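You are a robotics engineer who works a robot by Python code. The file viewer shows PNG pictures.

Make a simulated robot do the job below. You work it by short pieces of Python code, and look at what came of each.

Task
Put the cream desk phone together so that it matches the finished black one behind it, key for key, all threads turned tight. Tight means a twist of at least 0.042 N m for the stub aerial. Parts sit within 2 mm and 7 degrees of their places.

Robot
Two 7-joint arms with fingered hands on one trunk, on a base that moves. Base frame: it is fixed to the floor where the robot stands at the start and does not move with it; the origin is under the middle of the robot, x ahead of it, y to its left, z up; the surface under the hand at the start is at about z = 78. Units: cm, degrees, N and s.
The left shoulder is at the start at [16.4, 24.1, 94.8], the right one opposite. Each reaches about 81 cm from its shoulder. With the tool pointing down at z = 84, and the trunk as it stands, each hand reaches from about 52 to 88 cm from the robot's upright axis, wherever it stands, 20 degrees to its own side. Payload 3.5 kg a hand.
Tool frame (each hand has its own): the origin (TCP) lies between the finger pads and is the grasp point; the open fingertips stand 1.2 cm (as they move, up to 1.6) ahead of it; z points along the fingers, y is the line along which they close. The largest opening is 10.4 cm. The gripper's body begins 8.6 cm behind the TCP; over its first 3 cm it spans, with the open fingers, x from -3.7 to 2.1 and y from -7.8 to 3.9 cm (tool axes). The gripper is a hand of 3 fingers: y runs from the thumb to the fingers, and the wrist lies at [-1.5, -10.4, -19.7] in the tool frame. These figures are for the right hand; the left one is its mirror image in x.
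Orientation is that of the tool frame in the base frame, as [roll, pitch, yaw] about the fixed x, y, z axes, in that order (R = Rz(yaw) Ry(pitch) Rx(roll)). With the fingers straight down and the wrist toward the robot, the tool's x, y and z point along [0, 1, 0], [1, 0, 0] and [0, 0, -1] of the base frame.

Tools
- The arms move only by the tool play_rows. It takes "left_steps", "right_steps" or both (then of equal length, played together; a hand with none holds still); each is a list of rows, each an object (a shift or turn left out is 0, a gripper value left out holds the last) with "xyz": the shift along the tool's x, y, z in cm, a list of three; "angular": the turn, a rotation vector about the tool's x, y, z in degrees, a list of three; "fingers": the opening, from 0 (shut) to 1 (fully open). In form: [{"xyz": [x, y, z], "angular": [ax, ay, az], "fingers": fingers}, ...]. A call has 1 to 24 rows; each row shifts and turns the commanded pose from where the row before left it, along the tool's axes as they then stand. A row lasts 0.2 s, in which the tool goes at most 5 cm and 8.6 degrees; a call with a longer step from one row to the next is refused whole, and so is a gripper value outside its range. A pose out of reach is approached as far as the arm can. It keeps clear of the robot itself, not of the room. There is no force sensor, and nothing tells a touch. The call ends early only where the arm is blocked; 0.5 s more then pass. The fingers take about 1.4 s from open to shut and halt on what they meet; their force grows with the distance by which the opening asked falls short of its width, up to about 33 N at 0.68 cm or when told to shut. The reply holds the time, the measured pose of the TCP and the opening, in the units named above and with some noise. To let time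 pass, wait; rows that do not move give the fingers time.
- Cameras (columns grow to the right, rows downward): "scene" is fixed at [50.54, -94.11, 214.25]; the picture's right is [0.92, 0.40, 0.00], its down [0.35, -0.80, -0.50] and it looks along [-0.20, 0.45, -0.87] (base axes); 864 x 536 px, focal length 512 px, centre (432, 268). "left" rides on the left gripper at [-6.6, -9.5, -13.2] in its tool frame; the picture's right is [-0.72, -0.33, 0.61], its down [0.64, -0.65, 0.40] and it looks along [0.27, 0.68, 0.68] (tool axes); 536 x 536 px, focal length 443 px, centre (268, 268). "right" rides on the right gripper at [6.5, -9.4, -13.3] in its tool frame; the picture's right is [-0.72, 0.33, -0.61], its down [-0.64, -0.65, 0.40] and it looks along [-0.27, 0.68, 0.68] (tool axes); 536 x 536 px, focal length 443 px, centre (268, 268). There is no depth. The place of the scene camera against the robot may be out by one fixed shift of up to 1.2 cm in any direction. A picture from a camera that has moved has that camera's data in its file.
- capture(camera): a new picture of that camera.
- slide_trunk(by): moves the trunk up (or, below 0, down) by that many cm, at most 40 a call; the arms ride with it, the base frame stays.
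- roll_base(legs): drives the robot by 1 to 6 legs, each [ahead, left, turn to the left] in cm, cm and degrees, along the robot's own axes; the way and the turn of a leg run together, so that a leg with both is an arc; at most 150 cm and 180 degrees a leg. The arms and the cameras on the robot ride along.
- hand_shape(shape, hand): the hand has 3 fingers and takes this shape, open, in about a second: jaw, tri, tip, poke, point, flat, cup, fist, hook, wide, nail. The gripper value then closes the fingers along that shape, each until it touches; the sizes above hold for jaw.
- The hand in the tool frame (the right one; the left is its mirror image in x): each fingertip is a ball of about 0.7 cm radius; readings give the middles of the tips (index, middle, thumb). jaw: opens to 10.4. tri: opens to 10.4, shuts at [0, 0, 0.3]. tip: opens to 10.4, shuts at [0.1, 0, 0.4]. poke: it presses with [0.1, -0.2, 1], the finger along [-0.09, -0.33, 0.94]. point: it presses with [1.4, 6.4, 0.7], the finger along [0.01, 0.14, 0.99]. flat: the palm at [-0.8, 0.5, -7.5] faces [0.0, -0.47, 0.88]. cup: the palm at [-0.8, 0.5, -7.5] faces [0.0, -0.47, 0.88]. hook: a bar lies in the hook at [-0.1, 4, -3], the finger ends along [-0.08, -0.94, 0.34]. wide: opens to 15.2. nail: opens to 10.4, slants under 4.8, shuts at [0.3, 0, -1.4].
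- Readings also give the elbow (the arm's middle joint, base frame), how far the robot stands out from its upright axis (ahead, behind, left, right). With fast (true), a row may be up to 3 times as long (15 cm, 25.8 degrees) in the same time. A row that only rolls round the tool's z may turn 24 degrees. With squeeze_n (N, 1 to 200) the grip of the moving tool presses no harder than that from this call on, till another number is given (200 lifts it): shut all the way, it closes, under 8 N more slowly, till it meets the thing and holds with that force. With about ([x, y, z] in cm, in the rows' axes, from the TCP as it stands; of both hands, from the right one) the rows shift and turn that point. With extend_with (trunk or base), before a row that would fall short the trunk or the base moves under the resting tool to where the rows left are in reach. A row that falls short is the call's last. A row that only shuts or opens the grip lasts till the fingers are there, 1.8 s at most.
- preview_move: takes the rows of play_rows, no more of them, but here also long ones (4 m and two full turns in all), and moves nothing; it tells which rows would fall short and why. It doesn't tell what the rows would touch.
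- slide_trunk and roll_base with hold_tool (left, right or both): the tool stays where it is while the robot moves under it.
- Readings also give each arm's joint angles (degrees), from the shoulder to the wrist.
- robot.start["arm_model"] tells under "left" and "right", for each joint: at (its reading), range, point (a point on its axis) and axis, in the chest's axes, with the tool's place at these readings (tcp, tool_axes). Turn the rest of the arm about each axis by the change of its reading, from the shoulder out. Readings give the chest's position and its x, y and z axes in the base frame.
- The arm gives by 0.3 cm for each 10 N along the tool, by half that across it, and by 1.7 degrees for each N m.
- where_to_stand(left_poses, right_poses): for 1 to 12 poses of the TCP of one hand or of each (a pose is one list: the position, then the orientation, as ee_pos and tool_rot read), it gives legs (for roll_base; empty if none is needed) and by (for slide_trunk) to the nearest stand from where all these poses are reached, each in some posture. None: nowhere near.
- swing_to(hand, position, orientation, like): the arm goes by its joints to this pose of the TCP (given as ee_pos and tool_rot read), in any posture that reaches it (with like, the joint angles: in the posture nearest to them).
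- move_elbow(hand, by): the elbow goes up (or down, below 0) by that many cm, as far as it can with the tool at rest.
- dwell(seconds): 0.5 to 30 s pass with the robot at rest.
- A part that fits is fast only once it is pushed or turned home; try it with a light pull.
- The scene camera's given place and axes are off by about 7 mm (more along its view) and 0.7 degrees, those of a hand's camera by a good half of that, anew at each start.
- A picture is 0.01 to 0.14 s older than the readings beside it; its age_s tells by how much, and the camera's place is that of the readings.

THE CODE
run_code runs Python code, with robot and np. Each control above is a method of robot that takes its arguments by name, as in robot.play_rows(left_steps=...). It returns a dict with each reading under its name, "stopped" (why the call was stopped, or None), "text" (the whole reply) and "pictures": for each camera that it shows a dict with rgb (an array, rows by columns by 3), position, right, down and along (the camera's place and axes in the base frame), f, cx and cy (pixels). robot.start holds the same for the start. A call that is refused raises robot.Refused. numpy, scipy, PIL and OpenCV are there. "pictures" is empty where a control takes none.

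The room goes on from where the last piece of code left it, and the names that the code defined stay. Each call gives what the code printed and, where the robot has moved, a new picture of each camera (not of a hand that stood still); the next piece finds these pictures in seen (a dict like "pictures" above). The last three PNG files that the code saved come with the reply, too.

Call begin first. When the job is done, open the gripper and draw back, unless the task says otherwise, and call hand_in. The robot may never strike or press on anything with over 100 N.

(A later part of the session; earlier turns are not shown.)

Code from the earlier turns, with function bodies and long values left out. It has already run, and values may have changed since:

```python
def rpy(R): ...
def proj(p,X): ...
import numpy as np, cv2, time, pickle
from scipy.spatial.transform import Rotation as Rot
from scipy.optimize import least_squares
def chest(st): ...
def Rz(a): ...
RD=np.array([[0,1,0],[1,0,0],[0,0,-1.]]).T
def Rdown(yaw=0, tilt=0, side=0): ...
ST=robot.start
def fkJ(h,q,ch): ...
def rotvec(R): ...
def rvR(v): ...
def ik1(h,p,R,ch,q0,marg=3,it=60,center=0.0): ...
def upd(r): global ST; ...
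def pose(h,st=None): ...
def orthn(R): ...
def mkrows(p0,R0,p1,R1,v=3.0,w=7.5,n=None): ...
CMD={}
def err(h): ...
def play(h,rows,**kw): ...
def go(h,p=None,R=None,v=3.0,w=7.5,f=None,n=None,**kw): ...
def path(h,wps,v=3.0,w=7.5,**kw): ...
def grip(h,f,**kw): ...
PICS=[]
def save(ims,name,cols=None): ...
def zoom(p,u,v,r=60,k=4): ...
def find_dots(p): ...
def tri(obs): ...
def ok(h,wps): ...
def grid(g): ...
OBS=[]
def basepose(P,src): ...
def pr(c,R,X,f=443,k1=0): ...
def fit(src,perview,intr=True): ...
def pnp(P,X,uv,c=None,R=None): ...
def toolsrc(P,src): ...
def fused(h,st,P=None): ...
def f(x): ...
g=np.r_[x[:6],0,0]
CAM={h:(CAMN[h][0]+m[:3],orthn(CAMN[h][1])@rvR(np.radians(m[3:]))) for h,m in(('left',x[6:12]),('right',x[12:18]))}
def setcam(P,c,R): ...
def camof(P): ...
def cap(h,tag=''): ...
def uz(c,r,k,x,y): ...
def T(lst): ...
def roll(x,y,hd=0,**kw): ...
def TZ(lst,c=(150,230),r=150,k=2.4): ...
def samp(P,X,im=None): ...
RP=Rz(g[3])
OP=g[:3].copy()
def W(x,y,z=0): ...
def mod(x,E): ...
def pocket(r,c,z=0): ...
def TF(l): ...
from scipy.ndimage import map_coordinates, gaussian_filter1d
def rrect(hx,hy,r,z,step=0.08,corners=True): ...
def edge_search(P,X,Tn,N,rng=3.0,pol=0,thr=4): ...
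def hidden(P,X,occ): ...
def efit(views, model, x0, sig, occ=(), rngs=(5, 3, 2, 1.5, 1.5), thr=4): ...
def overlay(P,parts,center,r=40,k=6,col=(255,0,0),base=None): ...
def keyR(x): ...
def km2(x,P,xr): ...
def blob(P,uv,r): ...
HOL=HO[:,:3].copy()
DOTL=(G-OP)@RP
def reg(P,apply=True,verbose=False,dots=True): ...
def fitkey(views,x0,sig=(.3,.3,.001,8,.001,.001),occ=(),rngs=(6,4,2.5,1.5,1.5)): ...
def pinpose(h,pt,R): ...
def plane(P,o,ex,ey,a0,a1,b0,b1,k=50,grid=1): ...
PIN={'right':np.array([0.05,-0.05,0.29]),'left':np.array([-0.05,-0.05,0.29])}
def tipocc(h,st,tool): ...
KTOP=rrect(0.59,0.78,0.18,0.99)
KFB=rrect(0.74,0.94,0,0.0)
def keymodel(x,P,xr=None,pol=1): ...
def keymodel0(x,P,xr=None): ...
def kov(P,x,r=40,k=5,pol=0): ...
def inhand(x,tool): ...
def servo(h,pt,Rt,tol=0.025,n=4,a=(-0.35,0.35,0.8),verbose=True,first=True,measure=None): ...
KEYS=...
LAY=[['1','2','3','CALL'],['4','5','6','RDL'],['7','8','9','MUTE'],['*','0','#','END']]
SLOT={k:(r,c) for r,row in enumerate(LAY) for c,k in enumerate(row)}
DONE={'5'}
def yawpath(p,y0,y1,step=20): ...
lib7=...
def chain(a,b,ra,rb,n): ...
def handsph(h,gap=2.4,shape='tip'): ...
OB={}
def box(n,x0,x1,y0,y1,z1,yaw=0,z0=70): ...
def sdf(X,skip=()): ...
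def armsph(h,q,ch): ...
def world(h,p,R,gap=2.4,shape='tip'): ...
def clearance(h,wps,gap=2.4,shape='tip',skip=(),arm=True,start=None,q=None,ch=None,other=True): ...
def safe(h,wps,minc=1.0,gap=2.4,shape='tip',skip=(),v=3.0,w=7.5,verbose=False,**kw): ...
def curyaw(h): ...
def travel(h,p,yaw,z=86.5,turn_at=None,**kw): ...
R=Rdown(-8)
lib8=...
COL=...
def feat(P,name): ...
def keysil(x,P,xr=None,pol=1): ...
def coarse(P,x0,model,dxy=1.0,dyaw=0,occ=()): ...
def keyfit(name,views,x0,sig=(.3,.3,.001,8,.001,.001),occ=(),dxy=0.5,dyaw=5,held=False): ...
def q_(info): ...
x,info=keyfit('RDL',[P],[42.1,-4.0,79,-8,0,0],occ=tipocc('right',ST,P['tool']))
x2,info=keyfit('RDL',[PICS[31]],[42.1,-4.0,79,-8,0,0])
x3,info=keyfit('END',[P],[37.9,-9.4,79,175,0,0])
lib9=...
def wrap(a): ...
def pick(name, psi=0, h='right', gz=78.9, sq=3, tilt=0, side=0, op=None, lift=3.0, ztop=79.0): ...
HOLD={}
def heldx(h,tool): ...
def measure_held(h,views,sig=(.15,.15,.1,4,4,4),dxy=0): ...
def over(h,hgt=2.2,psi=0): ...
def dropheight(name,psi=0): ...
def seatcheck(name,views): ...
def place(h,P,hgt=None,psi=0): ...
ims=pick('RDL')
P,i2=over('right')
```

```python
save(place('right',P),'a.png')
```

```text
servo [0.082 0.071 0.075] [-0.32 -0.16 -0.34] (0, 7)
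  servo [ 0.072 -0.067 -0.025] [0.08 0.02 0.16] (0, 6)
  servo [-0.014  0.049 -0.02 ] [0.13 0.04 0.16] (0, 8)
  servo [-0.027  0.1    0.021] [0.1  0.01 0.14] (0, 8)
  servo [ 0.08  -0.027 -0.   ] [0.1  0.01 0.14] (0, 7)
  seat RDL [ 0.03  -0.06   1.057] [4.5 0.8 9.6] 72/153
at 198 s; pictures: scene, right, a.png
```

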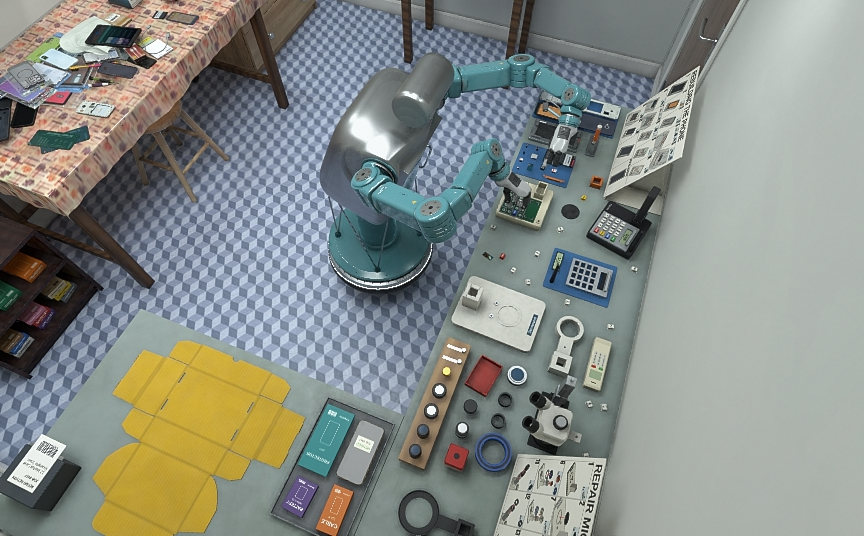

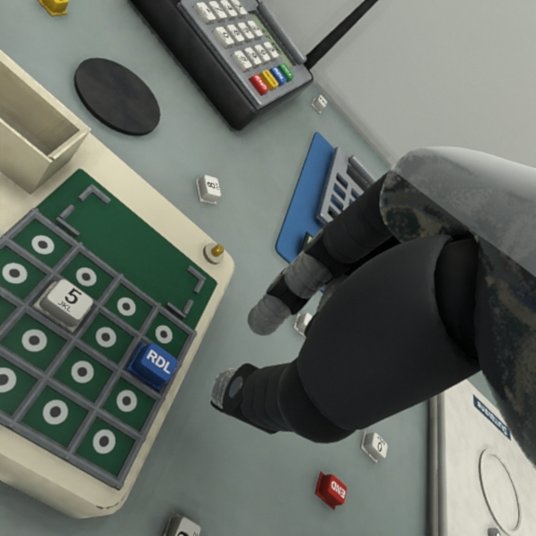

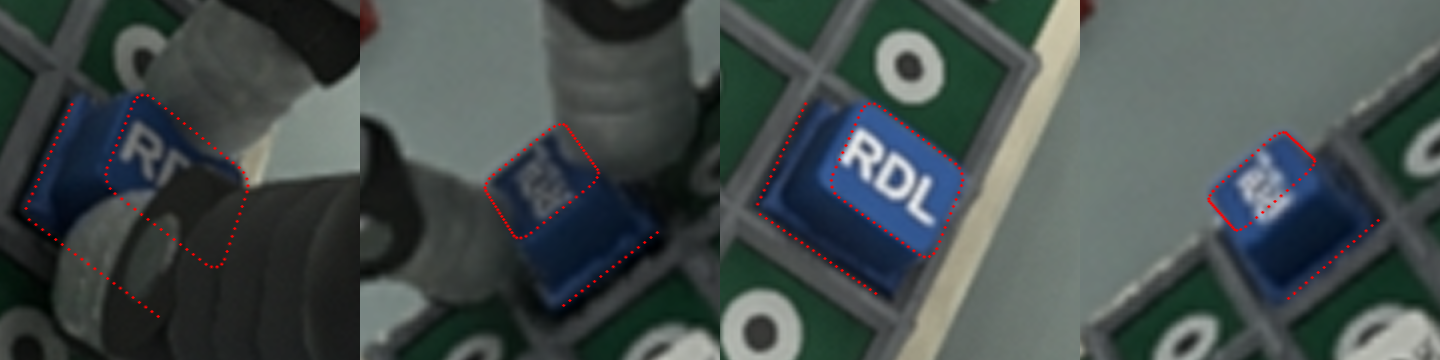

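```python
def pcbedges(d):
    X=[];N=[]
    for t in np.linspace(4.4,7.3,15): X+=[[t,d[0],0],[t,d[1],0]];N+=[[0,1,0],[0,-1,0]]
    for t in np.linspace(-4.3,4.2,40): X.append([d[2],t,0]);N.append([1,0,0])
    X=OP+np.array(X)@RP.T;N=np.array(N,float)@RP.T;return X,np.cross([0,0,1.],N),N
def pcbobs(P,d,rng=4):
    X,Tn,N=pcbedges(d);q,n,gd,b=edge_search(P,X,Tn,N,rng,-1,10)
    im=P['rgb'].astype(np.float32)
    def sm(u): return np.stack([map_coordinates(im[...,k],[u[:,1]-.5,u[:,0]-.5],order=1,mode='nearest') for k in range(3)],-1)
    a=sm(q-3*n);c=sm(q+3*n); gd&=(a[:,1]>1.35*a[:,0])&(c[:,0]>1.8*a[:,0])&(c[:,0]>c[:,2]*1.04)&(c[:,0]>80)
    return q,n,gd
d0=np.array([4.63,-4.68,7.64]); ob=[(P_,)+pcbobs(P_,d0) for P_,_,_ in OBS]
r=least_squares(lambda d:np.concatenate([((proj(P_,pcbedges(d)[0])-q)*n).sum(1)[gd] for P_,q,n,gd in ob]),d0,loss='soft_l1',f_scale=0.2);PCB=r.x;print(PCB,len(r.fun),np.median(abs(r.fun)))
lib10=r'''
def reg(P,apply=True,verbose=False,dots=True):
    c0,R0=camof(P); c,R=c0.copy(),R0.copy()
    H=OP+HOL@RP.T; Dw=OP+DOTL@RP.T
    g_=cv2.GaussianBlur(P['rgb'].astype(np.float32).mean(2),(0,0),0.7); bh=cv2.morphologyEx(g_,cv2.MORPH_BLACKHAT,np.ones((9,9),np.uint8))
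    uv=pr(c,R,H); ins=(uv.min(1)>12)&(uv.max(1)<524); off=np.zeros(2)
    D=find_dots(P) if dots else np.zeros((0,5))
    if ins.sum()>5:
        best=-1
        for du in np.arange(-6,6.1,.5):
            for dv in np.arange(-6,6.1,.5):
                s=map_coordinates(bh,[uv[ins,1]+dv-.5,uv[ins,0]+du-.5],order=1).sum()*np.exp(-(du*du+dv*dv)/2/12**2)
                if s>best: best=s;off=np.array([du,dv])
    X=[];U=[]
    for x,u in zip(H,uv+off):
        b=blob(P,u,0.24*443/np.linalg.norm(c-x))
        if b and np.hypot(*(u-b))<1.5: X.append(x);U.append(b)
    nh=len(X)
    if nh<5: X=[];U=[];nh=0;off=np.zeros(2)
    if len(D):
        for x,u in zip(Dw,pr(c,R,Dw)+off):
            d=np.linalg.norm(D[:,:2]-u,axis=1)
            if d.min()<8: X.append(x);U.append(D[d.argmin(),:2])
    q,n,gd=pcbobs(P,PCB,5); EX=pcbedges(PCB)[0][gd];q=q[gd];n=n[gd]
    if len(X)<3 and len(EX)<20: P['reg']=None; return None
    X=np.array(X).reshape(-1,3);U=np.array(U).reshape(-1,2); sg=np.array([.06,.06,.06,.08,.08,.08])
    def rs(e):
        cc,RR=c0+e[:3],rvR(np.radians(e[3:]))@R0
        return np.r_[(pr(cc,RR,X)-U).ravel()/0.1,((pr(cc,RR,EX)-q)*n).sum(1)/0.35]
    def f(e):
        r=rs(e); return np.r_[np.sign(r)*np.sqrt(4*np.log1p(r*r/4)),e/sg]
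    r=least_squares(f,least_squares(lambda e:np.r_[rs(e)/3,e/sg],np.zeros(6)).x); e=r.x
    t0=P['tool'][0].copy()
    if apply: setcam(P,c0+e[:3],rvR(np.radians(e[3:]))@R0)
    P['reg']=(nh,len(X)-nh,len(EX),(P['tool'][0]-t0).round(2).tolist(),round(float(np.median(abs(r.fun[:-6]))),2))
    if verbose: print('reg',P['cam'],P['reg'])
    return P['reg']
def servo(h,pt,Rt,tol=0.035,n=8,a=(-0.35,0.35,0.8),verbose=True,measure=None,ztol=0.1):
    a=np.array(a,float);B=[];log=[]
    for i in range(n+1):
        P=cap(h); (measure or reg)(P); tp,tR=P['tool']; e=pt-tp; an=np.degrees(rotvec(Rt@tR.T)); B.append(tp-CMD[h][0]); log.append(e.round(2).tolist())
        if (np.abs(e[:2]).max()<tol+0.004*i and abs(e[2])<ztol and abs(an).max()<0.8) or i==n: break
        c=pt-np.mean(B[-4:],0); Rn=orthn(rvR(np.radians(an))@CMD[h][1]) if abs(an).max()>0.4 else CMD[h][1]
        p0,R0=CMD[h]
        rows=mkrows(p0,R0,p0+[0,0,a[2]*.6],R0,n=1)+mkrows(p0+[0,0,a[2]*.6],R0,c+a,Rn,v=1.5)+[{}]+mkrows(c+a,Rn,c+[0,0,a[2]*.45],Rn,n=1)+mkrows(c+[0,0,a[2]*.45],Rn,c,Rn,n=2)
        play(h,rows)
    if verbose: print('  servo',log,P.get('reg'))
    return P
def seatmodel(x,P,xr=None): return keymodel(x,P,xr,1)[:1]
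def seatmodel0(x,P,xr=None): return keymodel(x,P,xr,0)[:1]
def seatcheck(name,views,pr_=True):
    r,c=SLOT[name];x0=np.r_[pocket(r,c,1.0),g[3],0,0]
    x,info=efit(views,seatmodel0 if name in COL else seatmodel,x0,(.2,.2,.2,5,5,5),tipocc('right',ST,views[0]['tool']),(3,2,1.5,1.5))
    if pr_: print('  seat',name,RP.T@(x[:3]-pocket(r,c)),x[3:].round(1),q_(info))
    return x
'''
exec(lib10); open('lib10.py','w').write(lib10)
lib9=lib9.replace("abs(e[:2]).max()<0.1 and abs(e[2])<0.09","abs(e[:2]).max()<0.16 and abs(e[2])<0.13").replace("c=CMD[h][0]+e; path","c=CMD[h][0]+e*0.7; path").replace("tol=0.035,n=4","tol=0.035,n=8").replace("def seatcheck(","def seatcheck_old(").replace("HOLD={}\n","")
exec(lib9)
for P_ in PICS[-8:-2]:
    if P_['cam']=='right':
        t0=P_['tool'][0].copy(); setcam(P_,P_['fused'][0]+P_['fused'][1]@CAM['right'][0],P_['fused'][1]@CAM['right'][1]); reg(P_,dots=False); print(P_['tool'][0]-t0,P_['reg'])
P2,A2=PICS[-2:]; x=seatcheck('RDL',[P2,A2]); seatcheck('5',[P2,A2])
save([overlay(Q,[seatmodel(x,Q)[0][0]],x[:3],r_,k_) for Q,r_,k_ in((P2,45,5),(A2,30,7.5))],'a.png')
```

```text
[ 4.661 -4.683  7.625] 1320 0.059200979482870675
[-0.082 -0.005  0.064] (0, 0, 51, [-0.05, -0.05, 0.07], 0.15)
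[-0.019 -0.001  0.017] (6, 0, 52, [0.04, -0.05, 0.04], 0.15)
[-0.023 -0.002  0.018] (5, 0, 54, [-0.01, 0.0, 0.09], 0.18)
[-0.02  -0.01   0.008] (0, 0, 53, [0.05, -0.04, 0.07], 0.14)
[-0.108 -0.008  0.085] (0, 0, 52, [0.02, 0.01, 0.06], 0.17)
  seat RDL [0.073 0.001 0.985] [-0.7  0.1  0.6] 87/123
  seat 5 [0.034 0.002 0.995] [-1.6  0.  -1.8] 102/123
at 198 s; pictures: a.png
```

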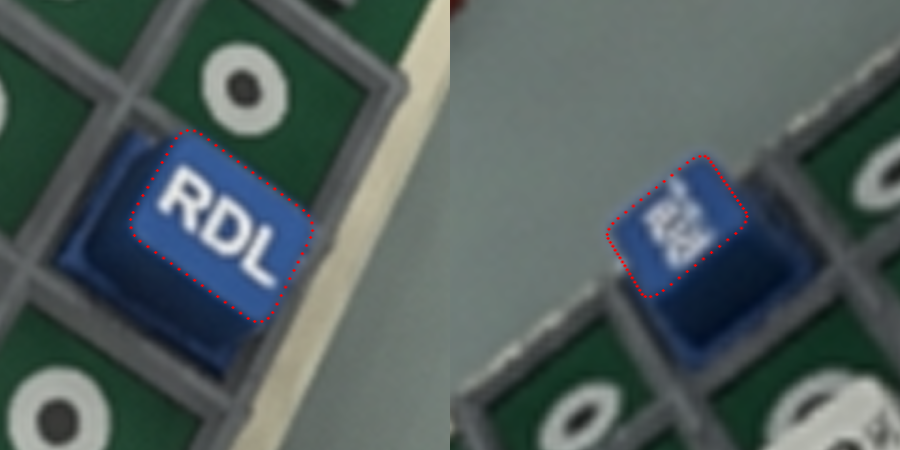

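```python
def fetch(name,psi=0,turn_at=None,z=86.5,yaw=None,**kw):
    k=KEYS[name]; y=k[2]+psi if yaw is None else yaw
    travel('right',pinpose('right',[k[0],k[1],81.2],Rdown(y)),y,z=z,turn_at=turn_at,verbose=True)
    return pick(name,psi,**kw)
KEYS['END']=[37.85,-9.38,174]
ims=fetch('END',turn_at=[36,-6]); 
travel('right',[36,-6,86.5],0,turn_at=[36,-6])
P,i2=over('right'); save(ims+i2,'a.png')
```

```text
clear [(2.44, 'table', 10), (4.69, 'phone', 0), (8.62, 'aerial', 35), (8.95, 'mbase', 2)]
END hover [ 37.942  -9.197 173.991] 40/59
  at key [-0.029 -0.129 -0.003] 172.6 48/81
  gap 0.72 [[0.06, 0.97, 0.38], [-0.96, -0.41, -5.35], [0.01, -1.26, 0.32]]
  reg (34, 10, 60, [0.05, 0.02, -0.01], 0.2) (45, 11, 36, [0.01, -0.11, -0.08], 0.38)
  held [ 0.228 -0.23   1.159] shift [-0.167 -0.001  0.033] [2.8 1.5 3. ] 59/92
  held [ 0.223 -0.224  1.167] shift [ 0.005 -0.011 -0.008] [ 0.2 -0.1  0.4] 61/89
at 219 s; pictures: scene, right, a.png
```

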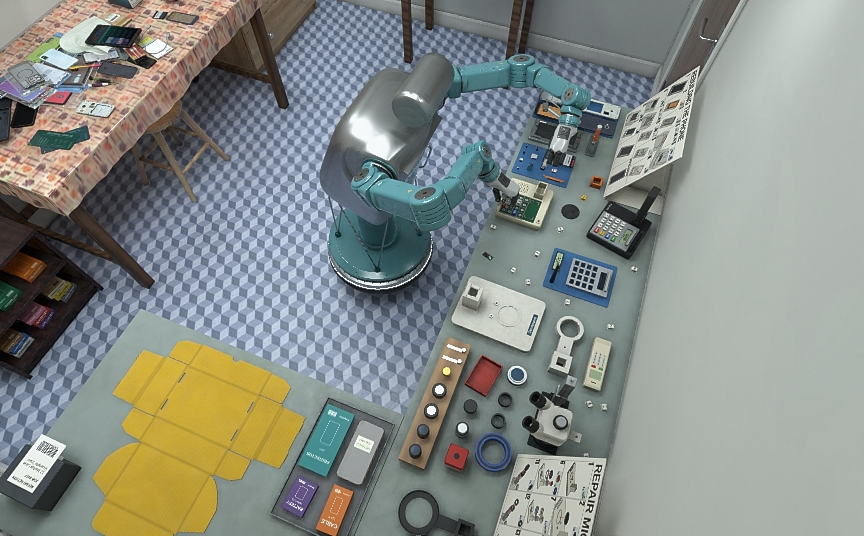

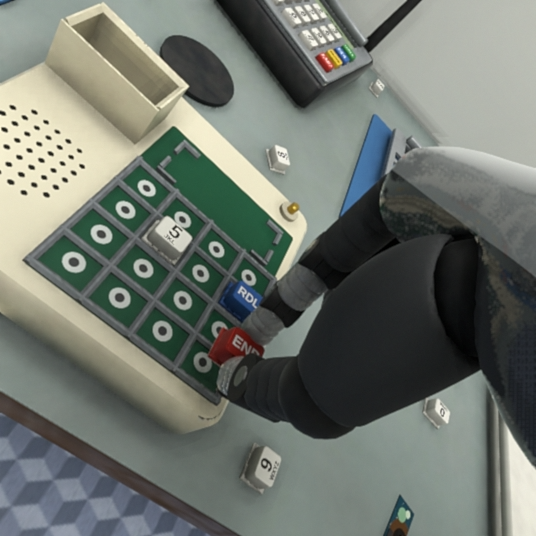

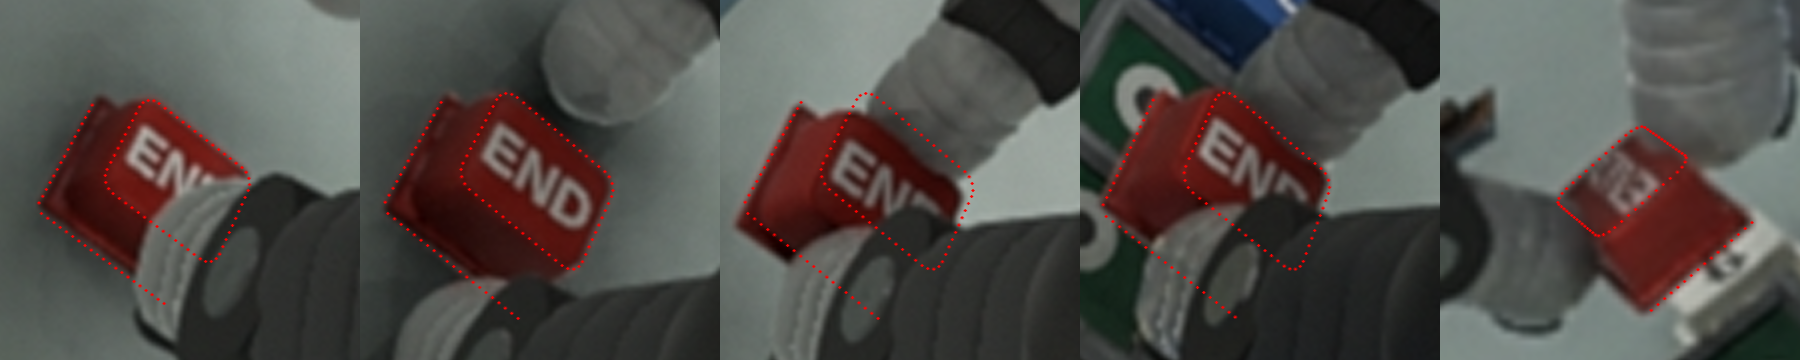

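```python
save(place('right',P),'a.png')
ims=fetch('#'); P,i2=over('right'); save(ims+i2,'b.png')
```

```text
servo [[0.01, -0.0, -0.14], [0.07, -0.03, 0.02], [-0.0, 0.04, 0.08]] (34, 7, 59, [0.01, 0.01, -0.08], 0.22)
  seat END [0.053 0.031 0.993] [ 0.7 -2.3  1.3] 73/122
clear [(2.1, 'aerial', 14), (2.25, 'mbase', 0), (2.44, 'table', 10), (4.57, 'phone', 0)]
# hover [ 48.134 -15.13   26.383] 60/80
  at key [ 0.063  0.115 -0.078] 26.4 65/91
  gap 0.64 [[0.1, 1.21, 0.4], [-0.91, -0.25, -5.17], [-0.04, -1.21, 0.27]]
  reg (45, 6, 42, [0.02, 0.05, -0.0], 0.27) (45, 7, 34, [0.04, -0.05, -0.03], 0.35)
  held [0.118 0.079 1.352] shift [ 0.044 -0.06  -0.085] [-1.2  1.2  3. ] 46/75
  held [0.117 0.078 1.353] shift [ 0.001 -0.001 -0.002] [-0.1  0.1  0. ] 46/75
at 237 s; pictures: scene, right, a.png, b.png
```

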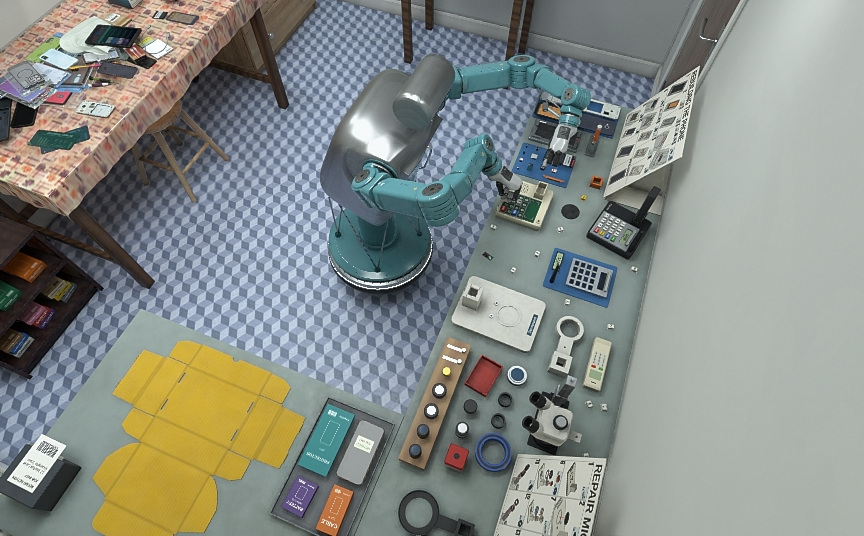

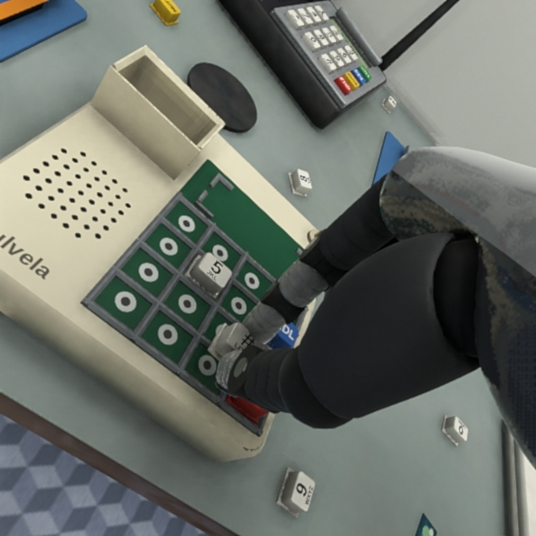

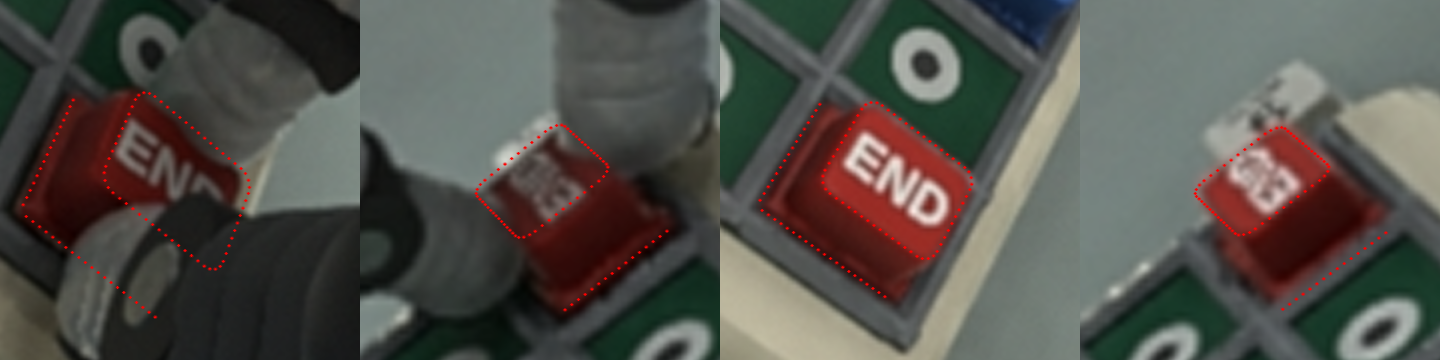

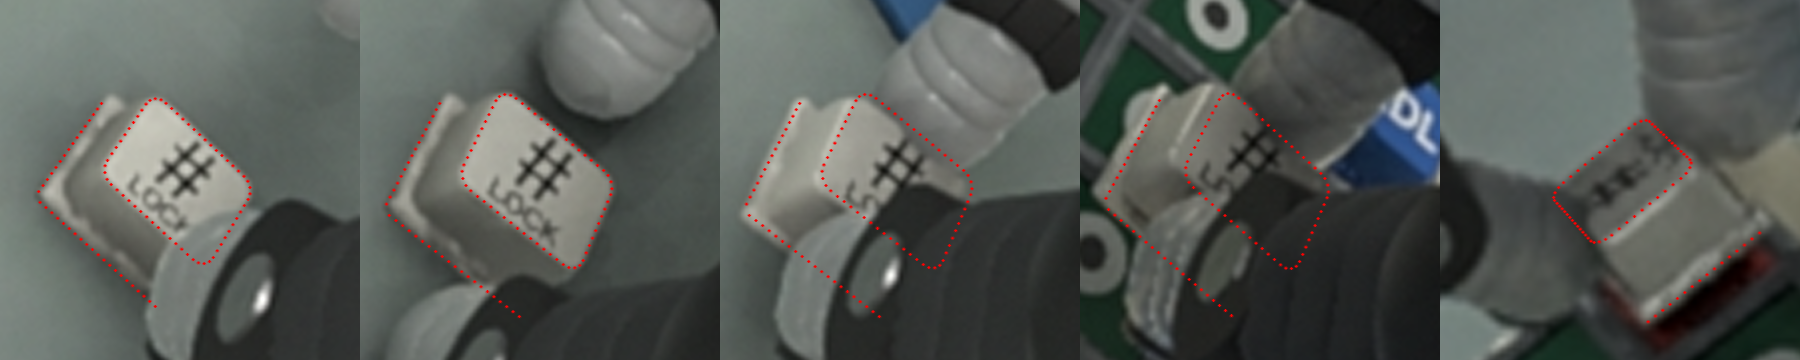

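```python
lib11=r'''
_u,_v=np.meshgrid(np.arange(-.5,.51,.04),np.arange(-.68,.69,.04));TG=np.c_[_u.ravel(),_v.ravel(),0*_u.ravel()]
TMPL={}
def lum(P):
    if '_l' not in P: P['_l']=np.log(cv2.GaussianBlur(P['rgb'].astype(np.float32).mean(2),(0,0),0.6)+10)
    return P['_l']
def smp(P,X):
    uv=proj(P,X);return map_coordinates(lum(P),[uv[...,1]-.5,uv[...,0]-.5],order=1,mode='nearest')
def mktmpl(name,P,x,occ):
    X=x[:3]+TG@keyR(x).T; t=smp(P,X); m=~hidden(P,X,occ)
    T=t.reshape(_u.shape); T=cv2.GaussianBlur(T,(0,0),0.6).ravel()
    TMPL[name]=(T,m)
def textfit(name,views,x0,occ,rg=0.32):
    T,m0=TMPL[name]; R=keyR(x0); L=TG@R.T; occ2=[(c,r+0.04) for c,r in occ]
    a=np.arange(-rg,rg+.01,.04);S=np.stack(np.meshgrid(a,a,a[abs(a)<0.25]),-1).reshape(-1,3)
    x=np.array(x0,float)
    for it in range(2):
        sc=np.zeros(len(S));per=[]
        for P in views:
            m=m0&~hidden(P,x[:3]+L,occ2)
            if m.sum()<60: per.append(np.zeros(len(S)));continue
            t=T[m]-T[m].mean();t/=np.linalg.norm(t)+1e-9
            v=smp(P,x[:3]+S[:,None]+L[m][None]);v-=v.mean(1,keepdims=True)
            per.append((v@t)/(np.linalg.norm(v,axis=1)+0.03*np.sqrt(m.sum())));sc+=per[-1]
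        sc-=0.04*(((x[:3]+S-x0[:3])/[.2,.2,.12])**2).sum(1)
        k=sc.argmax();x[:3]+=S[k]; a=np.arange(-.05,.051,.0125);S=np.stack(np.meshgrid(a,a,a),-1).reshape(-1,3)
    return x,[round(float(p[k]),2) for p in per]
def measure_held(h,views,sig=(.025,.025,.025,3.5,3.5,3.5)):
    P=views[0]; x0=heldx(h,P['tool']); name=HOLD[h][0]; occ=tipocc(h,ST,P['tool'])
    x1,ncc=textfit(name,views,x0,occ)
    x,info=efit(views,keymodel0,x1,sig,occ,(2.5,2,1.5,1.2),thr=2.5)
    x2,ncc=textfit(name,views,x,occ,0.12)
    HOLD[h]=(name,)+inhand(x,P['tool']); print('  held',HOLD[h][1],'shift',(x[:3]-x0[:3]).round(2),'text-edge',(x2[:3]-x[:3]).round(2),ncc,'rot',rpy(RD@HOLD[h][2]).round(1),q_(info))
    return x
'''
exec(lib11); open('lib11.py','w').write(lib11)
lib9=lib9.replace("def measure_held(","def measure_held_old(").replace("x=measure_held(h,[P,A]); x=measure_held(h,[P,A],(.05,.05,.05,3,3,3))","x=measure_held(h,[P,A])").replace("    grip(h,0,squeeze_n=sq); ","    mktmpl(name,P1,x1,tipocc(h,ST,P1['tool'])); grip(h,0,squeeze_n=sq); ")
exec(lib9)
P1=PICS[-4]; x1,info=keyfit('#',[P1],[48.134,-15.13,79,26.4,0,0],occ=tipocc('right',P1['st'],P1['tool']),dxy=0.25,dyaw=0); mktmpl('#',P1,x1,tipocc('right',P1['st'],P1['tool']))
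HOLD['right']=('#',)+inhand(x1,P1['tool']);A=PICS[-1]
x=measure_held('right',[P,A]); save([kov(P,x,45,6),kov(A,x,30,9)],'a.png')
```

```text
held [0.3   0.008 1.251] shift [-0.    0.11  0.01] text-edge [0.01 0.01 0.  ] [0.87, 0.7] rot [ 3.4  2.8 -2. ] 71/93
at 237 s; pictures: a.png
```

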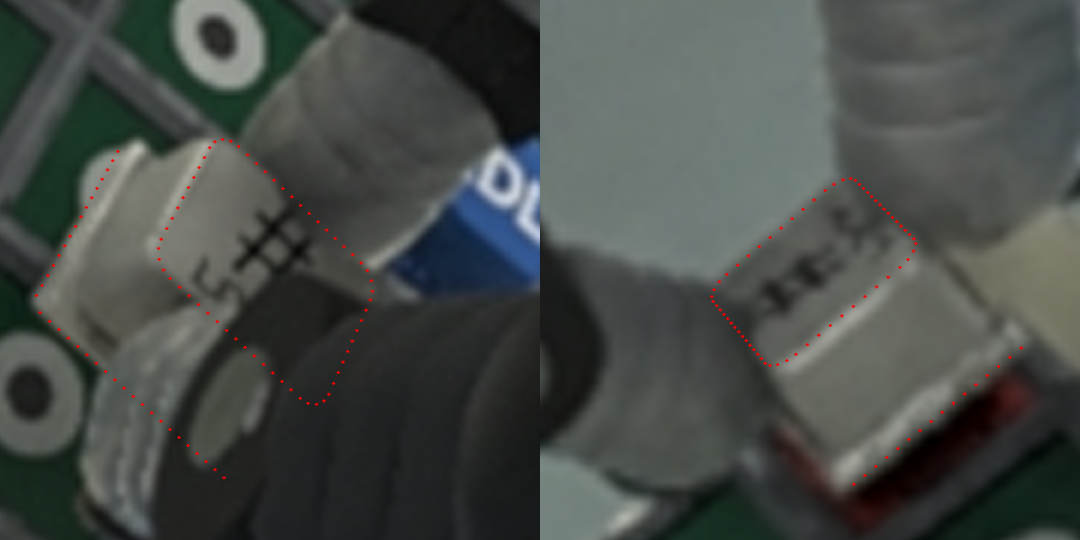

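```python
def pocket(r,c,z=0): return W(-0.07+(1.5-r)*1.9,-0.065+(1.5-c)*2.3,z)
save(place('right',P),'a.png')
ims=fetch('0',turn_at=[37,-7]); 
travel('right',[36,-6,86.5],0,turn_at=[37,-7])
P,i2=over('right'); save(ims+i2,'b.png')
```

```text
servo [[0.02, 0.16, -0.06], [0.02, 0.03, 0.03]] (45, 7, 42, [0.07, 0.03, -0.01], 0.23)
  seat # [0.005 0.034 1.02 ] [-0.4 -0.2 -1.8] 102/124
clear [(2.44, 'table', 10), (4.65, 'phone', 0), (5.2, 'mbase', 1), (5.5, 'aerial', 8)]
Traceback (most recent call last):
  File "code44", line 4, in <module>
    ims=fetch('0',turn_at=[37,-7]);
  File "code41", line 4, in fetch
    travel('right',pinpose('right',[k[0],k[1],81.2],Rdown(y)),y,z=z,turn_at=turn_at,verbose=True)
    ~~~~~~^^^^^^^^^^^^^^^^^^^^^^^^^^^^^^^^^^^^^^^^^^^^^^^^^^^^^^^^^^^^^^^^^^^^^^^^^^^^^^^^^^^^^^^
RuntimeError: right hand would fall short: row 15, 16 (row 15: joint 3, 5, 6 at its end (1 is at the shoulder); short by 4.7 cm and 0.0 degrees; no clear posture reaches the last pose from here; it does with the base 10.0 cm ahead and 0.0 to the left; it does with the tool turned by [-2.0, -15.0, 0.0] degrees about the base axes; with extend_with the robot looks for a place from which the rows are in reach)
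rig
at 244 s; pictures: scene, right, a.png
```

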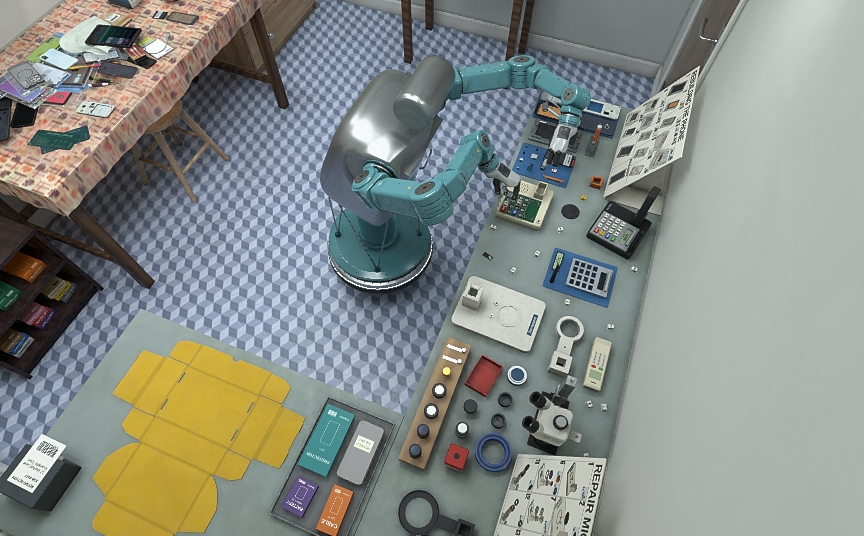

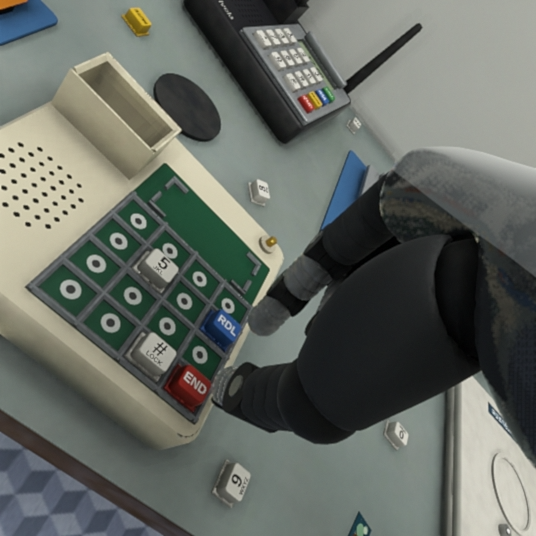

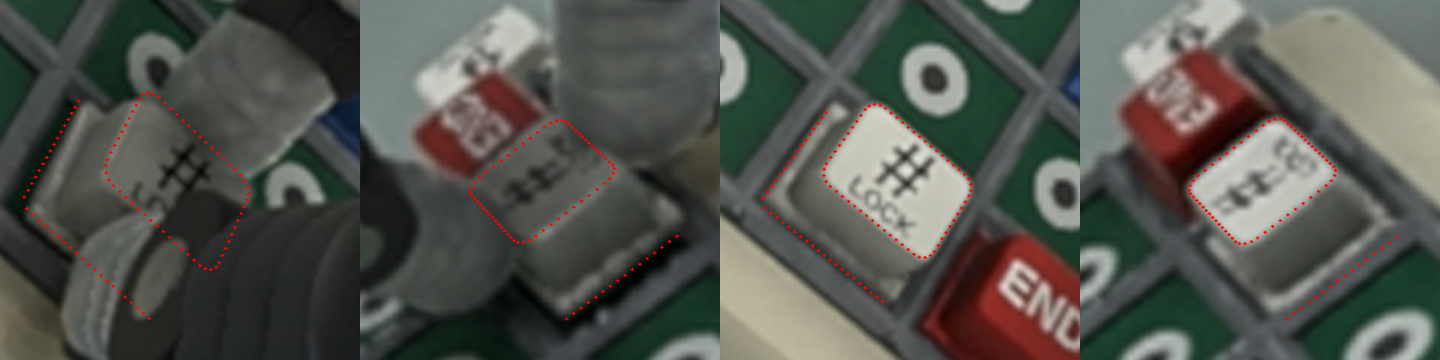

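```python
def putdown(h,xy,yaw,z=78.06,ztr=86.5,turn_at=None):
    name,kb,kR=HOLD[h]; R=Rdown(yaw); t=np.r_[xy,z]-R@kb
    travel(h,t+[0,0,1.5],yaw,z=ztr,turn_at=turn_at,gap=1.4)
    P=cap(h); x0=heldx(h,P['tool']); x1,ncc=textfit(name,[P],x0,tipocc(h,ST,P['tool'])); 
    bias=P['tool'][0]-CMD[h][0]; go(h,t-bias,v=0.5)
    psi=round(wrap(yaw-x0[3])/90)*90
    grip(h,0.24 if psi%180==0 else 0.28); go(h,CMD[h][0]+[0,0,2.3],v=0.8); HOLD.pop(h)
    P2=cap(h); x,info=keyfit(name,[P2],[xy[0],xy[1],79,x0[3],0,0],occ=tipocc(h,ST,P2['tool']),dyaw=10); print('  down',name,x[[0,1,3]],q_(info),ncc)
    KEYS[name]=[x[0],x[1],x[3]]
    return [kov(P,x1,45,4),kov(P2,x,45,4)]
ims=fetch('0',psi=-90); ims+=putdown('right',[39,-7],-8); save(ims,'a.png')
```

```text
clear [(2.44, 'table', 10), (3.24, 'mbase', 2), (4.65, 'phone', 0), (5.99, 'mblock', 8)]
0 hover [ 42.768 -12.912 171.782] 68/91
  at key [ 0.071 -0.085 -0.109] 171.9 60/90
  gap 1.05 [[0.17, 1.14, 0.41], [-0.86, -0.28, -5.2], [0.03, -1.63, 0.27]]
  down 0 [38.868 -6.929 83.064] 56/83 [0.87]
at 259 s; pictures: scene, right, a.png
```

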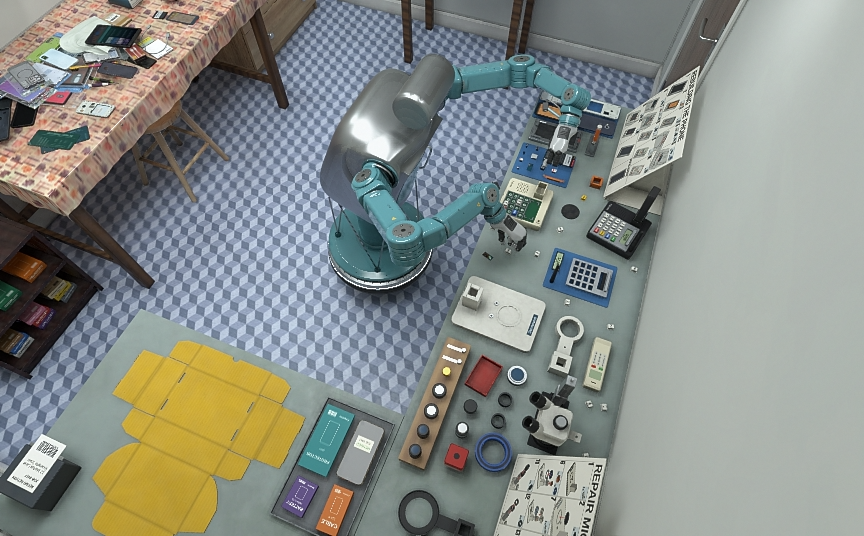

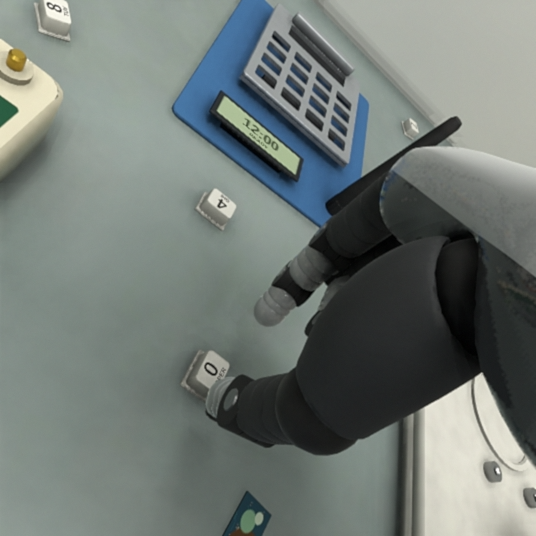

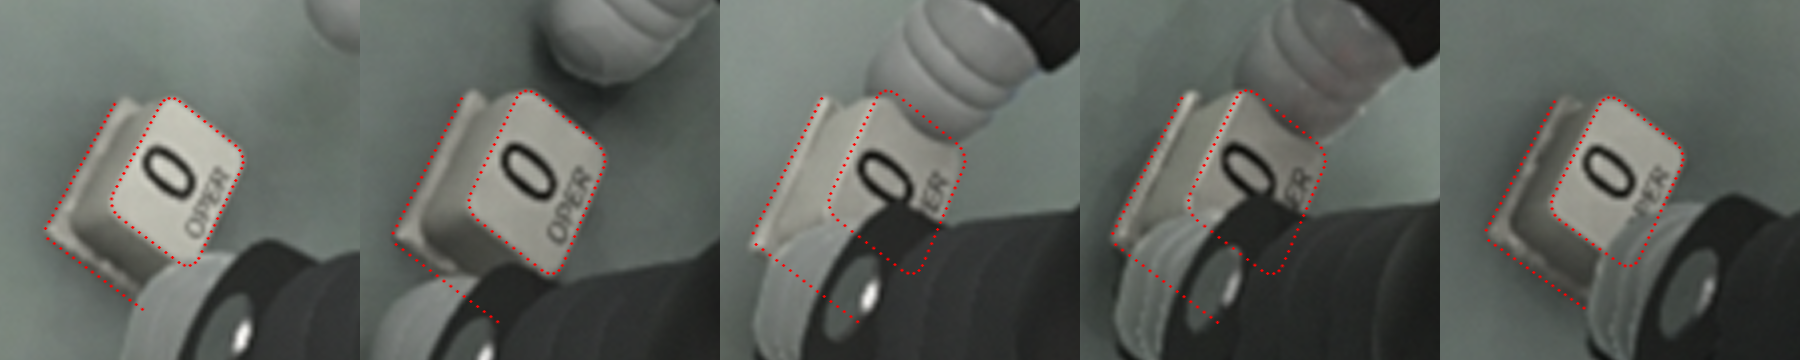

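```python
def place(h,P,hgt=None,psi=0):
    name,kb,kR=HOLD[h];r,c=SLOT[name]; hgt=hgt or dropheight(name,psi)
    Rt=orthn(RP@kR.T); pt=pocket(r,c,hgt)-Rt@kb
    bias=P['tool'][0]-CMD[h][0]; Rc=orthn(CMD[h][1]@P['tool'][1].T@Rt); cc=pt-bias; a=np.array([-0.35,0.35,0.8])
    p0,R0=CMD[h]
    play(h,mkrows(p0,R0,cc+a,Rc,v=1.5)+[{}]+mkrows(cc+a,Rc,cc+[0,0,.36],Rc,n=1)+mkrows(cc+[0,0,.36],Rc,cc,Rc,n=2))
    for it in range(3):
        P=servo(h,pt,Rt,tol=0.035,n=8)
        A=cap('left');reg(A); x=measure_held(h,[P,A]); e=RP.T@(x[:3]-keyR(x)[:,2]-pocket(r,c)); print('  bottom',e.round(3),x[3:].round(1))
        if abs(e[:2]).max()<0.07: break
        if it==2 or abs(e[:2]).max()>0.25: save([kov(P,x,45,4),kov(A,x,30,6)],'c.png'); raise RuntimeError('not centred')
        name,kb,kR=HOLD[h]; pt=pocket(r,c,hgt)-Rt@kb
    im=[kov(P,x,45,4),kov(A,x,30,6)]
    grip(h,0.18 if psi%180==0 else 0.22)
    go(h,CMD[h][0]+[0,0,1.2],v=0.6); go(h,CMD[h][0]+[0,-1.5,3],v=2)
    P2=cap(h);reg(P2);A2=cap('left');reg(A2); x=seatcheck(name,[P2,A2]); DONE.add(name); HOLD.pop(h)
    return im+[overlay(Q,[seatmodel(x,Q)[0][0]],x[:3],r_,k_) for Q,r_,k_ in((P2,45,4),(A2,30,6))]
def deliver(ims=()):
    P,i2=over('right'); name=HOLD['right'][0]
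    x2,ncc=textfit(name,[P,PICS[-1]],heldx('right',P['tool']),tipocc('right',ST,P['tool']),0.12)
    if ncc[0]<0.6 or ncc[1]<0.3 or abs(x2[:3]-heldx('right',P['tool'])[:3]).max()>0.07:
        save(list(ims)+i2,'c.png'); raise RuntimeError('doubtful in-hand fit')
    return place('right',P)
def dropheight(name,psi=0):
    r,c=SLOT[name]; nb=[(r-1,c),(r+1,c)] if psi%180==0 else [(r,c-1),(r,c+1)]
    return 0.85 if any(0<=a<4 and 0<=b<4 and LAY[a][b] in DONE for a,b in nb) else 0.42
ims=fetch('0'); o=deliver(ims); save(o,'a.png')
ims=fetch('4',psi=-90); ims+=putdown('right',[39,-7],-2); print(KEYS['4'])
```

```text
clear [(2.44, 'table', 10), (7.32, 'phone', 13), (8.48, 'mblock', 45), (8.82, 'mbase', 2)]
0 hover [39.001 -6.952 82.613] 54/78
  at key [ 0.087 -0.024 -0.072] 82.0 66/86
  gap 0.43 [[0.11, 0.97, 0.45], [-0.86, -0.31, -5.12], [-0.03, -1.32, 0.33]]
  reg (45, 4, 35, [0.05, 0.08, 0.04], 0.26) (45, 6, 35, [0.02, -0.01, -0.02], 0.3)
  held [ 0.022 -0.275  1.288] shift [-0.22  0.01 -0.03] text-edge [0.01 0.03 0.  ] [0.84, 0.67] rot [ 2.9 -0.8  1. ] 67/91
  servo [[0.03, -0.05, -0.02], [-0.03, 0.01, 0.03]] (45, 4, 32, [0.01, 0.01, -0.08], 0.24)
  held [-0.034 -0.27   1.279] shift [0.1  0.03 0.  ] text-edge [ 0.   -0.01  0.  ] [0.86, 0.68] rot [-2.2  4.6  2.9] 55/100
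  bottom [ 0.032 -0.067  0.4  ] [ 1.4  5.5 -5. ]
  seat 0 [0.01  0.002 1.017] [-0.6  0.5 -2. ] 101/124
clear [(2.44, 'table', 10), (4.59, 'phone', 10), (5.09, 'lcd', 0), (5.19, 'aerial', 8)]
4 hover [ 47.66   -4.179 176.736] 61/85
  at key [-0.062 -0.007 -0.13 ] 176.7 62/92
  gap 1.57 [[0.1, 1.43, 0.4], [-0.77, -0.33, -5.24], [0.01, -1.48, 0.27]]
  down 4 [39.071 -7.042 88.758] 59/86 [0.87]
[np.float64(39.07102922838256), np.float64(-7.04229121953898), np.float64(88.75819970608839)]
at 293 s; pictures: scene, right, a.png
```

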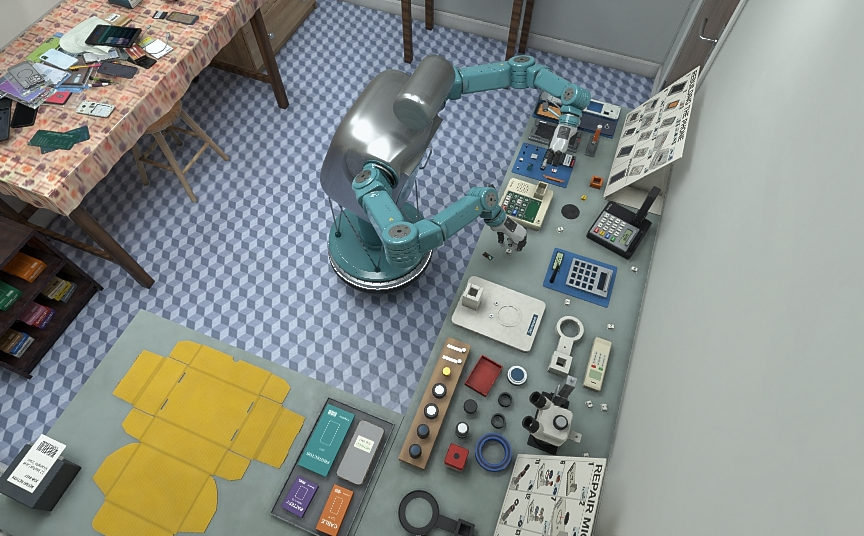

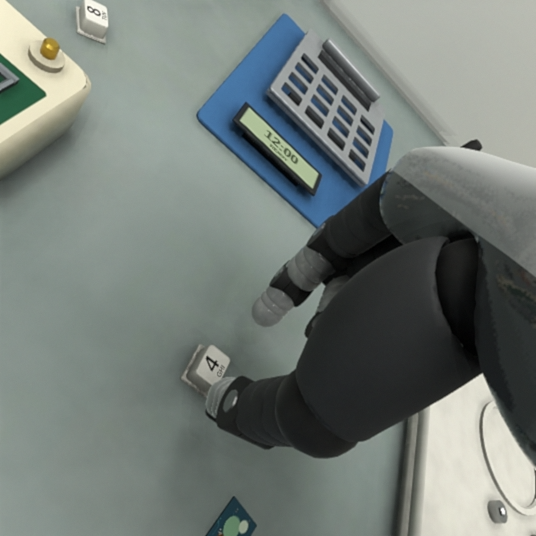

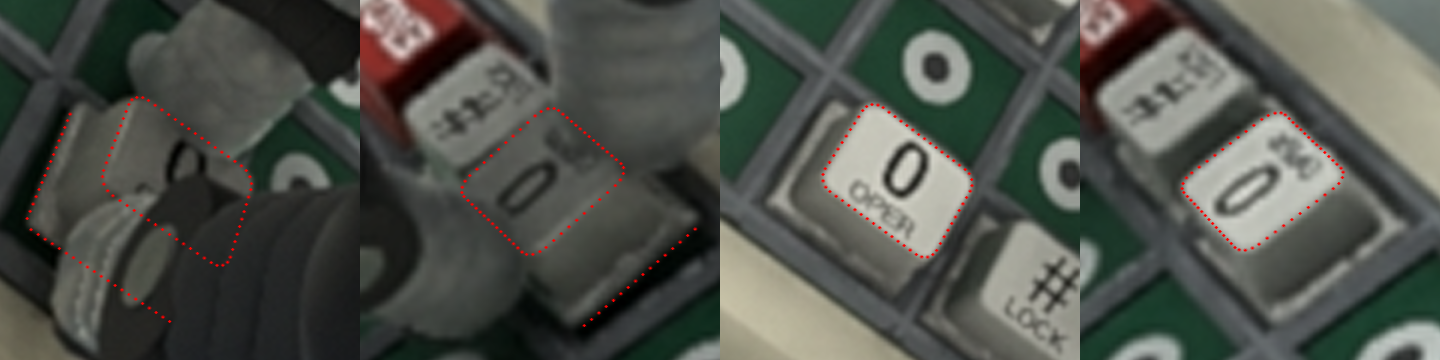

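```python
ims=fetch('4'); o=deliver(ims); save(o,'a.png')
```

```text
clear [(2.44, 'table', 10), (7.43, 'phone', 13), (8.11, 'mblock', 35), (8.68, 'mbase', 2)]
4 hover [39.183 -6.971 87.981] 49/77
  at key [-0.061 -0.025  0.028] 88.0 62/89
  gap 0.01 [[0.19, 0.37, 0.45], [-0.91, -0.27, -4.96], [0.01, -0.71, 0.28]]
  reg (45, 1, 27, [0.06, -0.01, 0.0], 0.27) (45, 1, 35, [0.04, -0.04, -0.02], 0.35)
  held [ 0.122 -0.088  1.166] shift [ 0.    0.01 -0.  ] text-edge [0. 0. 0.] [0.0, 0.0] rot [0.2 0.9 1.4] 14/31
Traceback (most recent call last):
  File "code47", line 1, in <module>
    ims=fetch('4'); o=deliver(ims); save(o,'a.png')
                      ~~~~~~~^^^^^
  File "code46", line 23, in deliver
    save(list(ims)+i2,'c.png'); raise RuntimeError('doubtful in-hand fit')
                                ^^^^^^^^^^^^^^^^^^^^^^^^^^^^^^^^^^^^^^^^^^
RuntimeError: doubtful in-hand fit
at 306 s; pictures: scene, right, c.png
```

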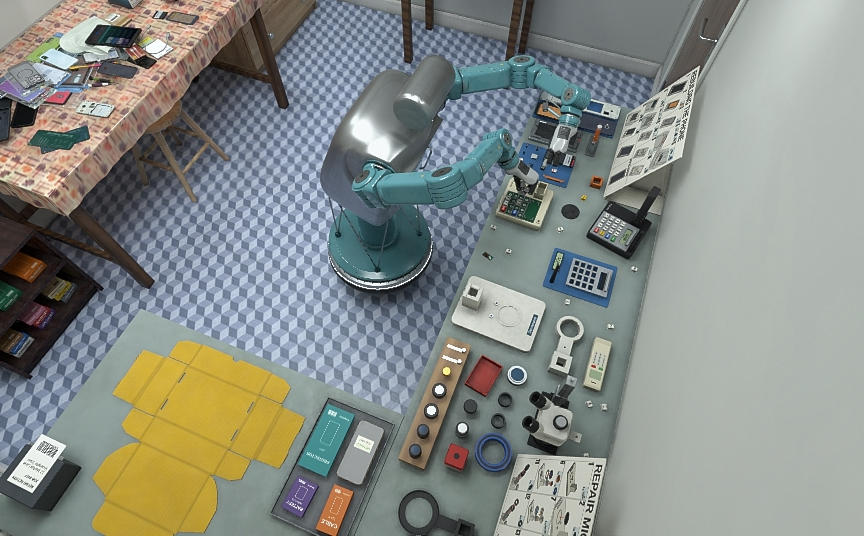

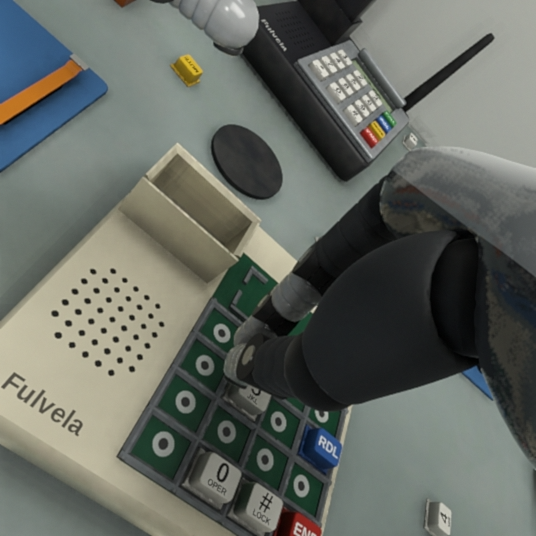

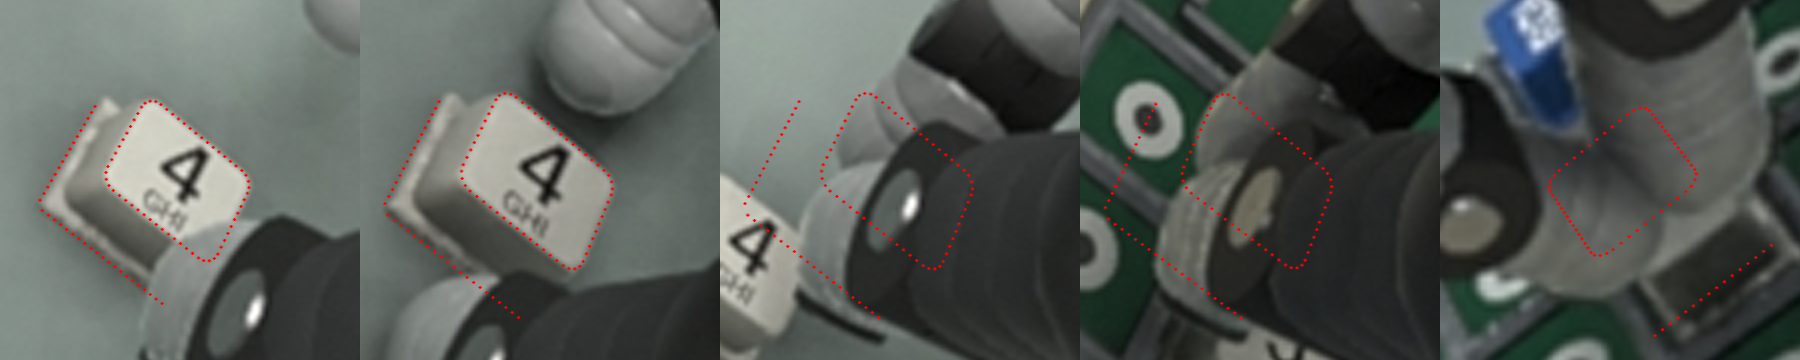

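```python
lib9=lib9.replace("grip(h,0,squeeze_n=sq); ","close(h,sq)").replace("    HOLD[h]=(name,)+inhand(x1,P1['tool'])\n","    HOLD[h]=(name,)+inhand(x1,P1['tool'])\n    t=ST[h+'_fingertips']\n    if t[0][1]-t[2][1]<1.7: HOLD.pop(h); raise RuntimeError('empty hand')\n")
lib9=lib9.replace("def place(","def place_old(").replace("def dropheight(","def dropheight_old(").replace("gz=78.9,","gz=78.85,")
exec(lib9)
def close(h,sq):
    t0=ST['t']; grip(h,0,squeeze_n=sq); L=[]
    for i in range(4):
        t=ST[h+'_fingertips']; L.append((round(ST['t']-t0,1),ST[h+'_finger_gap'],round(t[0][1]-t[2][1],2)))
        if i>0 and abs(L[-1][1]-L[-2][1])<0.08: break
        upd(robot.dwell(seconds=0.5))
    print('  close',L)
HOLD.pop('right',None)
go('right',CMD['right'][0]+[0,-1,2.5]); grip('right',0.24)
ims=fetch('4'); save(ims,'a.png')
```

```text
clear [(2.44, 'table', 10), (3.48, 'cradle', 10), (4.59, 'phone', 10), (5.64, 'otherarm', 17)]
4 hover [39.099 -6.971 87.834] 57/71
  at key [ 0.022  0.063 -0.094] 88.1 65/87
  close [(0.8, 0.71, 2.58), (1.3, 0.83, 2.35), (1.8, 0.86, 2.35)]
  gap 0.76 [[0.05, 1.15, 0.39], [-0.84, -0.33, -5.35], [-0.06, -1.17, 0.25]]
at 316 s; pictures: scene, right, a.png
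```

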